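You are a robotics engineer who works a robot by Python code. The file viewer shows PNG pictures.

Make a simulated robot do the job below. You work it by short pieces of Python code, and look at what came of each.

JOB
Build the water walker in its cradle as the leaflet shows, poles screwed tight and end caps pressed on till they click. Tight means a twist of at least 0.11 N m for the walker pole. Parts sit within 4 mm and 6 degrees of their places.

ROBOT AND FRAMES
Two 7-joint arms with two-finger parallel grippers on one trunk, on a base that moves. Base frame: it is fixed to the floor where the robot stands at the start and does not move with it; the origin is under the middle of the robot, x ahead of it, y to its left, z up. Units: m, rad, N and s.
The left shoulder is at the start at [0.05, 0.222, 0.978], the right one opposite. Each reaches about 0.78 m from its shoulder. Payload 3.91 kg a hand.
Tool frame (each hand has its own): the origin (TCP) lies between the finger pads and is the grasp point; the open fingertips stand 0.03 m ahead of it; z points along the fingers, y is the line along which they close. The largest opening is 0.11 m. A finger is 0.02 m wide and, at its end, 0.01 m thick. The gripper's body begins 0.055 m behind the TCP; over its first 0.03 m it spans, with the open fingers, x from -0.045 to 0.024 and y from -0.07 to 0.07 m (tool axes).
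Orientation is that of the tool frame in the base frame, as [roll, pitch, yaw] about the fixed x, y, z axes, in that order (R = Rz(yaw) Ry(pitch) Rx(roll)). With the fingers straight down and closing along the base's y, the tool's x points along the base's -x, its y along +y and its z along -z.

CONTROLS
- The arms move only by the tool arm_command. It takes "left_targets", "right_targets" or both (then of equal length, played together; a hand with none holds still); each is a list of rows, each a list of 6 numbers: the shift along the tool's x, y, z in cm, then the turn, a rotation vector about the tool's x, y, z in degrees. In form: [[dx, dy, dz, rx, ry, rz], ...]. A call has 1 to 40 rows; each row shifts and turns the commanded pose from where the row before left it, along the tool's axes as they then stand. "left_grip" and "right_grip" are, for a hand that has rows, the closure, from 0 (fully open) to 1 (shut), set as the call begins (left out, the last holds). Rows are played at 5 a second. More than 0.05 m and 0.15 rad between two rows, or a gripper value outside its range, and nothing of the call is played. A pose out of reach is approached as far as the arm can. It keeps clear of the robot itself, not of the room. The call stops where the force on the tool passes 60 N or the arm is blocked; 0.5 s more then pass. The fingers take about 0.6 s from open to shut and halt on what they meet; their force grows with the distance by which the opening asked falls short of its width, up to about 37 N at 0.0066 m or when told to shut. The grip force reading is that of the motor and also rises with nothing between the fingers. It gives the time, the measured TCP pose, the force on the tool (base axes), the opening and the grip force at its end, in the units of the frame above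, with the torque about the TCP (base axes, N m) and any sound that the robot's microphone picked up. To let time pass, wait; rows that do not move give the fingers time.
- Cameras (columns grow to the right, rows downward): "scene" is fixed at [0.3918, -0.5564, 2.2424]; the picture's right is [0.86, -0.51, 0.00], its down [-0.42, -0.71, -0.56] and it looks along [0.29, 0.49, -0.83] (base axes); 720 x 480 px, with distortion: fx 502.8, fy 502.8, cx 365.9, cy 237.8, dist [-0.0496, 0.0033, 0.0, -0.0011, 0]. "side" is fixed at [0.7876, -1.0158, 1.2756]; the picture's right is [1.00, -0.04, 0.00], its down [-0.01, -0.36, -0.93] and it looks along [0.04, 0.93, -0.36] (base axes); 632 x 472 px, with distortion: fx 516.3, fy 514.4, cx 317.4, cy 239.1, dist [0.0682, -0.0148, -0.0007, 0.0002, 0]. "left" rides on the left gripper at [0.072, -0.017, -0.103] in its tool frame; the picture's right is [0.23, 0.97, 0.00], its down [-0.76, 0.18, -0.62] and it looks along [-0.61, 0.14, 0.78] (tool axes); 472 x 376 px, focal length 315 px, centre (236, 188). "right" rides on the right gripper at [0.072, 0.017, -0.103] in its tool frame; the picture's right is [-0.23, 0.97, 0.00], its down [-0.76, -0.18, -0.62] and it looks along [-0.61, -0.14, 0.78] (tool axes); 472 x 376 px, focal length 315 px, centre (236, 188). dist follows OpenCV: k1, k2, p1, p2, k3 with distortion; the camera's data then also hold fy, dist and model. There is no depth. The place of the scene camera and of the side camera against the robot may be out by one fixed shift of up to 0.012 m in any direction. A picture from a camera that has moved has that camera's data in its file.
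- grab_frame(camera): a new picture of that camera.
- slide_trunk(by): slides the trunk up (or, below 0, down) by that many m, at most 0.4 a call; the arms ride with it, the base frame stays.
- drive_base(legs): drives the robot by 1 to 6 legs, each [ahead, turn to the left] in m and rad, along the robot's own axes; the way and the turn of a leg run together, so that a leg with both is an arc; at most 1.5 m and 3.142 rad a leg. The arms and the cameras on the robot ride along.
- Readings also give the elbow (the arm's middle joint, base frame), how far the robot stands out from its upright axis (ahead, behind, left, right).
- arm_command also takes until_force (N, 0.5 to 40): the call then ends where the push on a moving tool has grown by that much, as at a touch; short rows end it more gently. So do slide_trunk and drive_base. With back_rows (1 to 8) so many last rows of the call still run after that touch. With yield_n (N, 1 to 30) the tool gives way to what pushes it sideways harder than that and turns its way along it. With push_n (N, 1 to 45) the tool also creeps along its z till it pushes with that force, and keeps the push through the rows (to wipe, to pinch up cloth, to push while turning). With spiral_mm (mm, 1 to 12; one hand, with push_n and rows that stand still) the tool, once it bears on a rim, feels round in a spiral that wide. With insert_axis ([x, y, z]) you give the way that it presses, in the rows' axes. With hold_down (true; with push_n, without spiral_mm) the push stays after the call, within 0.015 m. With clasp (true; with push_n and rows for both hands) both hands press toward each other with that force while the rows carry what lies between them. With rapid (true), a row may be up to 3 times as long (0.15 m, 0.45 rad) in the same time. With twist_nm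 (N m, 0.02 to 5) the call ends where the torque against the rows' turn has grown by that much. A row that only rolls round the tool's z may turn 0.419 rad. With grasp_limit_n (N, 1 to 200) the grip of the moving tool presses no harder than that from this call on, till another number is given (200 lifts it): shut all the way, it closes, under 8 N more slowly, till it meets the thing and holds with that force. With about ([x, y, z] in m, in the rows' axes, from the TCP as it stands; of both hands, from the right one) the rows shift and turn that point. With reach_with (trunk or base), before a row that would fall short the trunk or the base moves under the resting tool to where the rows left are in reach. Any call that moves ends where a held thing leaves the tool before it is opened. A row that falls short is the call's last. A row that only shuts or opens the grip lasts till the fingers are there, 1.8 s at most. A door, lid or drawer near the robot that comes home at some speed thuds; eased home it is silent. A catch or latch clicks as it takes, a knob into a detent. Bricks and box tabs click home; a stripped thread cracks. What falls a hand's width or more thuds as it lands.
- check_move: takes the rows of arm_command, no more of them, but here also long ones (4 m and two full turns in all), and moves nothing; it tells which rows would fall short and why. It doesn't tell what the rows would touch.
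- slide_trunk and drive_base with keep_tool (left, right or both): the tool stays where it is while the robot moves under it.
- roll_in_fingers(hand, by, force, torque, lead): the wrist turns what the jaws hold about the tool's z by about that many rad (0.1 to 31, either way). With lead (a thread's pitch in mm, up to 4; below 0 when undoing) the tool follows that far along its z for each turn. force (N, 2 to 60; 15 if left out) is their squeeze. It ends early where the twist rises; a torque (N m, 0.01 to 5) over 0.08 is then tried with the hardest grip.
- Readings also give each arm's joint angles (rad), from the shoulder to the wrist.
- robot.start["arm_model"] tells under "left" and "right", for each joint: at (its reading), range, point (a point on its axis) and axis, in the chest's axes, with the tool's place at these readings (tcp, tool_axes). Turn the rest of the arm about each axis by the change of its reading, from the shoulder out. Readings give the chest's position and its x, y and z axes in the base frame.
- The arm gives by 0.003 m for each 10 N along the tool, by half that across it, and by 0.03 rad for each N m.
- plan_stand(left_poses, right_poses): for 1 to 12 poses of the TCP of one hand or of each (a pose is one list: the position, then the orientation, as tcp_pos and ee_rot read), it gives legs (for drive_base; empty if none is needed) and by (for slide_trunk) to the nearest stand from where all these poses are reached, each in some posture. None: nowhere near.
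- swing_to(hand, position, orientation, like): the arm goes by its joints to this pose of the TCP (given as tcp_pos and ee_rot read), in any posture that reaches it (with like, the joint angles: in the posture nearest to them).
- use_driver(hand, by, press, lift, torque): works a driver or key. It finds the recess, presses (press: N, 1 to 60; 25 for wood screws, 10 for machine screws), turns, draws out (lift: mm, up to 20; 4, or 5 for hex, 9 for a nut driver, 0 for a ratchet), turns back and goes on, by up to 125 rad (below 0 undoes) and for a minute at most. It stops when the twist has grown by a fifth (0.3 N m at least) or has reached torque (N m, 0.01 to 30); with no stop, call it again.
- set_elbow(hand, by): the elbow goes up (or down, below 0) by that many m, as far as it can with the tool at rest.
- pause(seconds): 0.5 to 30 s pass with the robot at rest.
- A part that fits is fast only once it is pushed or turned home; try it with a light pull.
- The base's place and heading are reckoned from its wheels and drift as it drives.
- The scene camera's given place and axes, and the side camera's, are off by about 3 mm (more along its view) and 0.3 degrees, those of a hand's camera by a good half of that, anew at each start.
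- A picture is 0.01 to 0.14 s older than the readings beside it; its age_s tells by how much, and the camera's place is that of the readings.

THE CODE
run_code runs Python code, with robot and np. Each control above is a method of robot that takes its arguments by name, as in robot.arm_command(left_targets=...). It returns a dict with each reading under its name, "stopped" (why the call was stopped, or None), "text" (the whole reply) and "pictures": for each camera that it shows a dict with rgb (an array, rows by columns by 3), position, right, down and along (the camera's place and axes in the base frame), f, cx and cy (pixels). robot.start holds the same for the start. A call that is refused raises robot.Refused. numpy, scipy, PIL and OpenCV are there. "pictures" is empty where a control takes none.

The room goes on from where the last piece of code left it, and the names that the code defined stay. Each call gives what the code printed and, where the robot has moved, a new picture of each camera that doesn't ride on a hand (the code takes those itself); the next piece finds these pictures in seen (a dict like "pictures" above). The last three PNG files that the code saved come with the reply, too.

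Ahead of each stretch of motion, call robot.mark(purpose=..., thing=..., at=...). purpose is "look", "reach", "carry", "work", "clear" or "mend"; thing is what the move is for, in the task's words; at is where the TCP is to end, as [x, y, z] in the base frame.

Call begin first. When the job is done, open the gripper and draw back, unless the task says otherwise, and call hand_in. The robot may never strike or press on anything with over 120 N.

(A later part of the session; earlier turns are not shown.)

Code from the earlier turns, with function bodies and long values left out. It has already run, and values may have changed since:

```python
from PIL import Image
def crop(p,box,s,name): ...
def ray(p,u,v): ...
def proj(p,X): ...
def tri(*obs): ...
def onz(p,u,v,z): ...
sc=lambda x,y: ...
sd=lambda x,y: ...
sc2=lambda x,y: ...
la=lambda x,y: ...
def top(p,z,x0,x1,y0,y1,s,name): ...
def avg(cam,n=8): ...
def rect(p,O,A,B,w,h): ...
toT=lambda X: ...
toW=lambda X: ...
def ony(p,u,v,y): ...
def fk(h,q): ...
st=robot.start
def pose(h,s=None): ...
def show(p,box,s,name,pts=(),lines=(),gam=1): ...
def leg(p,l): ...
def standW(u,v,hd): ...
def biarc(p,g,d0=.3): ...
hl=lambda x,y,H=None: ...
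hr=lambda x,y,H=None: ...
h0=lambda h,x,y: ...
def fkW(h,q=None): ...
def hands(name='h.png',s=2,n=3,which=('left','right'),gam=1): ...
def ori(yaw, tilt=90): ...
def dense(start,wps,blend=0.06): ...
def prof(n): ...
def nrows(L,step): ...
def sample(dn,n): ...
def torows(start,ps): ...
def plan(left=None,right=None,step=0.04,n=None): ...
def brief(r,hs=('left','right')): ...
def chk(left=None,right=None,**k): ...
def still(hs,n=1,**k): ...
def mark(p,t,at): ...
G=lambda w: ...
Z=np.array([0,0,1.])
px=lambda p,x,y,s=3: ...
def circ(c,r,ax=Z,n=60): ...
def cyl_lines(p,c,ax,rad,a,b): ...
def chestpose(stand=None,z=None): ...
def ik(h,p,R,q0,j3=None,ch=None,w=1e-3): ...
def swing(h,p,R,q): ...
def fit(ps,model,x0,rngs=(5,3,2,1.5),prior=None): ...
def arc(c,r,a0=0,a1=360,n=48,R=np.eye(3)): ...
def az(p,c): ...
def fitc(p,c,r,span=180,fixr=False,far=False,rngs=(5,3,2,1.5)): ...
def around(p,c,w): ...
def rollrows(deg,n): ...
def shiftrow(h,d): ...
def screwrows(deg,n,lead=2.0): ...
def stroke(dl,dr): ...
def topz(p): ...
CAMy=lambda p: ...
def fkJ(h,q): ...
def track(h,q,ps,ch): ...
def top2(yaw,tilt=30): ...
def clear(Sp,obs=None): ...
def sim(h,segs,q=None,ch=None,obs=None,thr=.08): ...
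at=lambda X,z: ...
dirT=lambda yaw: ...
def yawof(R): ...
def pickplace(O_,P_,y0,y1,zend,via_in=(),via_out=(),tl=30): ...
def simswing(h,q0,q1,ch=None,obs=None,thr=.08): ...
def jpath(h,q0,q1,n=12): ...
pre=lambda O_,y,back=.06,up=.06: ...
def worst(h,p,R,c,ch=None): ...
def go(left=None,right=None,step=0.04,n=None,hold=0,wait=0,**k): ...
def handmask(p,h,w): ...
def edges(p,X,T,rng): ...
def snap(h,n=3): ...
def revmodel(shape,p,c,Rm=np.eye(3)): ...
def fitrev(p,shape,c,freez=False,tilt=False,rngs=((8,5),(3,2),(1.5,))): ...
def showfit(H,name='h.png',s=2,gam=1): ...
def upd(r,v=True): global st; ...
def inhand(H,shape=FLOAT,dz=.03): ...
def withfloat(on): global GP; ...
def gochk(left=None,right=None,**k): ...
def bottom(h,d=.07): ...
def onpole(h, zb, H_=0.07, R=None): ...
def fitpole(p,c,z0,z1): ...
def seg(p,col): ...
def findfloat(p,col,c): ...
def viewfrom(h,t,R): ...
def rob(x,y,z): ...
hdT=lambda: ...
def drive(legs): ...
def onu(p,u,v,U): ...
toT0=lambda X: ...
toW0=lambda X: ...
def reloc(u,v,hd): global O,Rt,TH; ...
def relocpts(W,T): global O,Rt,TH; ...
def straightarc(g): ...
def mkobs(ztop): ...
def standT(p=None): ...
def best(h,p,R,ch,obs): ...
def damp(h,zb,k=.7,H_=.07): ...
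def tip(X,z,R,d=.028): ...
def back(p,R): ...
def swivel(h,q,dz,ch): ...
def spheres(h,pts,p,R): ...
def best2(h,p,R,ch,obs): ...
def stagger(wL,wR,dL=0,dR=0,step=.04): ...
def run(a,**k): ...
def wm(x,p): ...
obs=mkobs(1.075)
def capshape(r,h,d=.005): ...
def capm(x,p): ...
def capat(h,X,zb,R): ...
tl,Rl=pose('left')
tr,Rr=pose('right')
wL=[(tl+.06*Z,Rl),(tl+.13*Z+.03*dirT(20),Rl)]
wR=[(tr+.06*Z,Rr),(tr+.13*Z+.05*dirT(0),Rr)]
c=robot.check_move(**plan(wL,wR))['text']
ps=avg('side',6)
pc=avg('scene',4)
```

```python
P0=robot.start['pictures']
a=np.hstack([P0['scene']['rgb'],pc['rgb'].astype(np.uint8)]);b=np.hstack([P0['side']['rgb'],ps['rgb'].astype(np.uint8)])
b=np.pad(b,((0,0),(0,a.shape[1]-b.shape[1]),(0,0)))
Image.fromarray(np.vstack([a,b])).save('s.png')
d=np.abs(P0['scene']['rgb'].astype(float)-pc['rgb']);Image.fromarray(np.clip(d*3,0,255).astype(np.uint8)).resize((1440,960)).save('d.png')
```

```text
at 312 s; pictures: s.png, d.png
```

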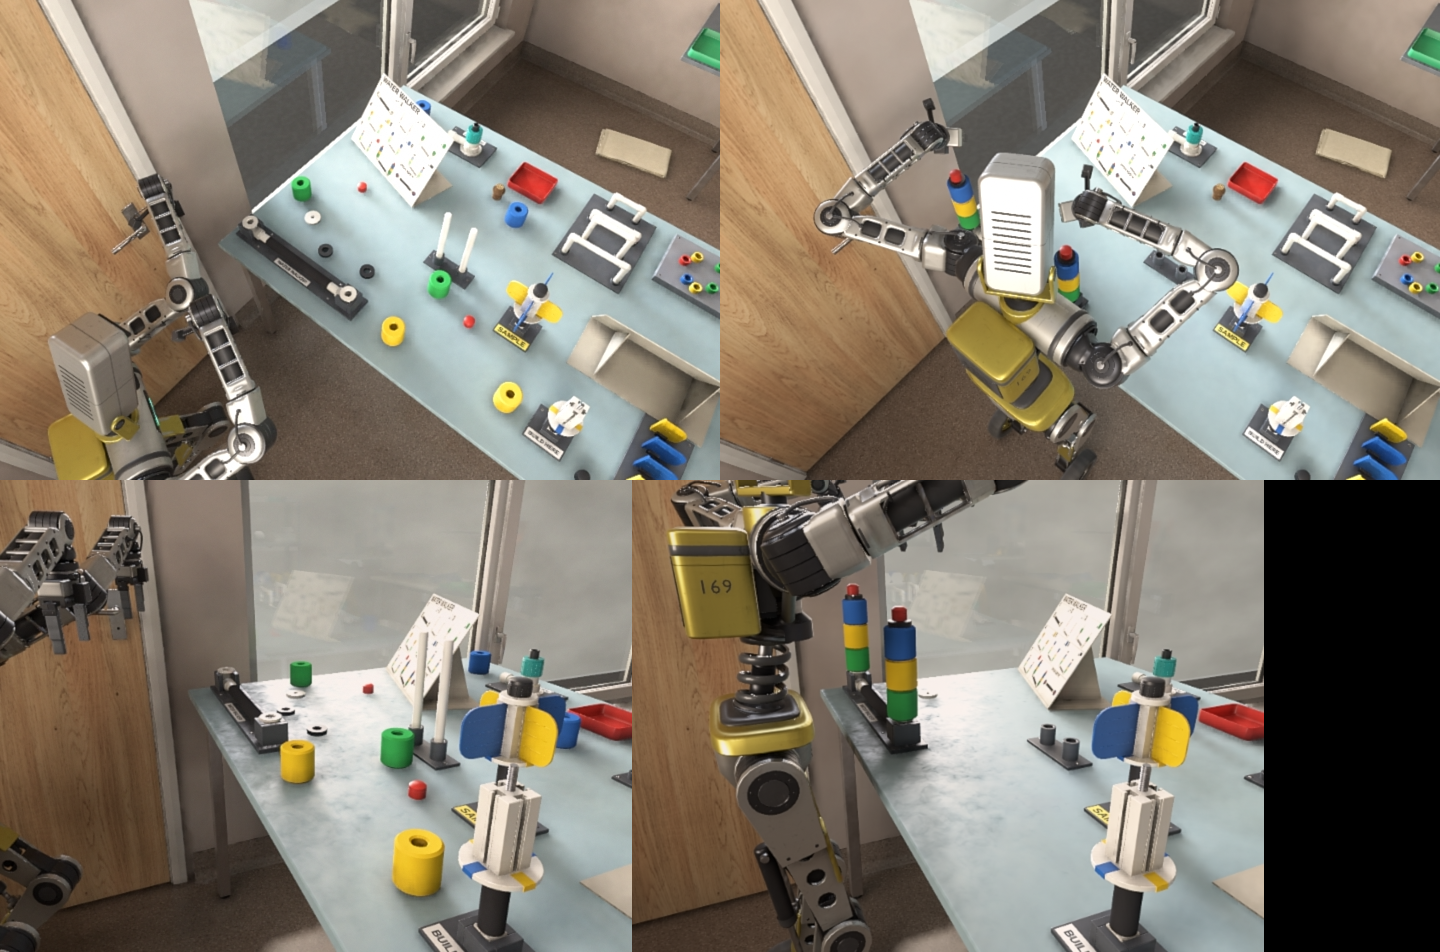

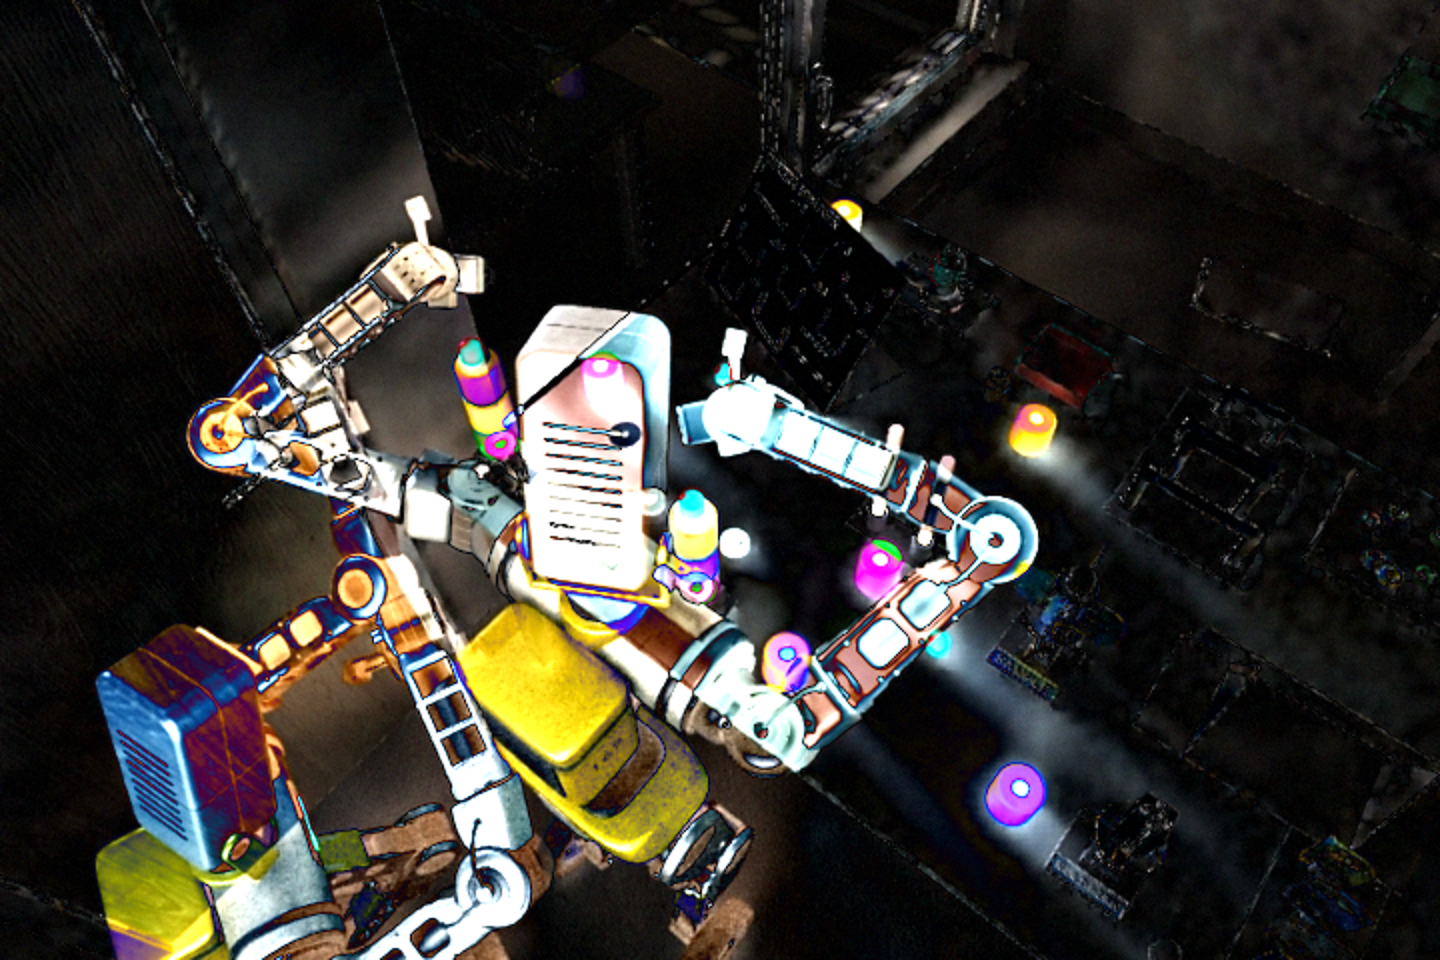

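Request:
hand_in()

```text
Handed in.
```

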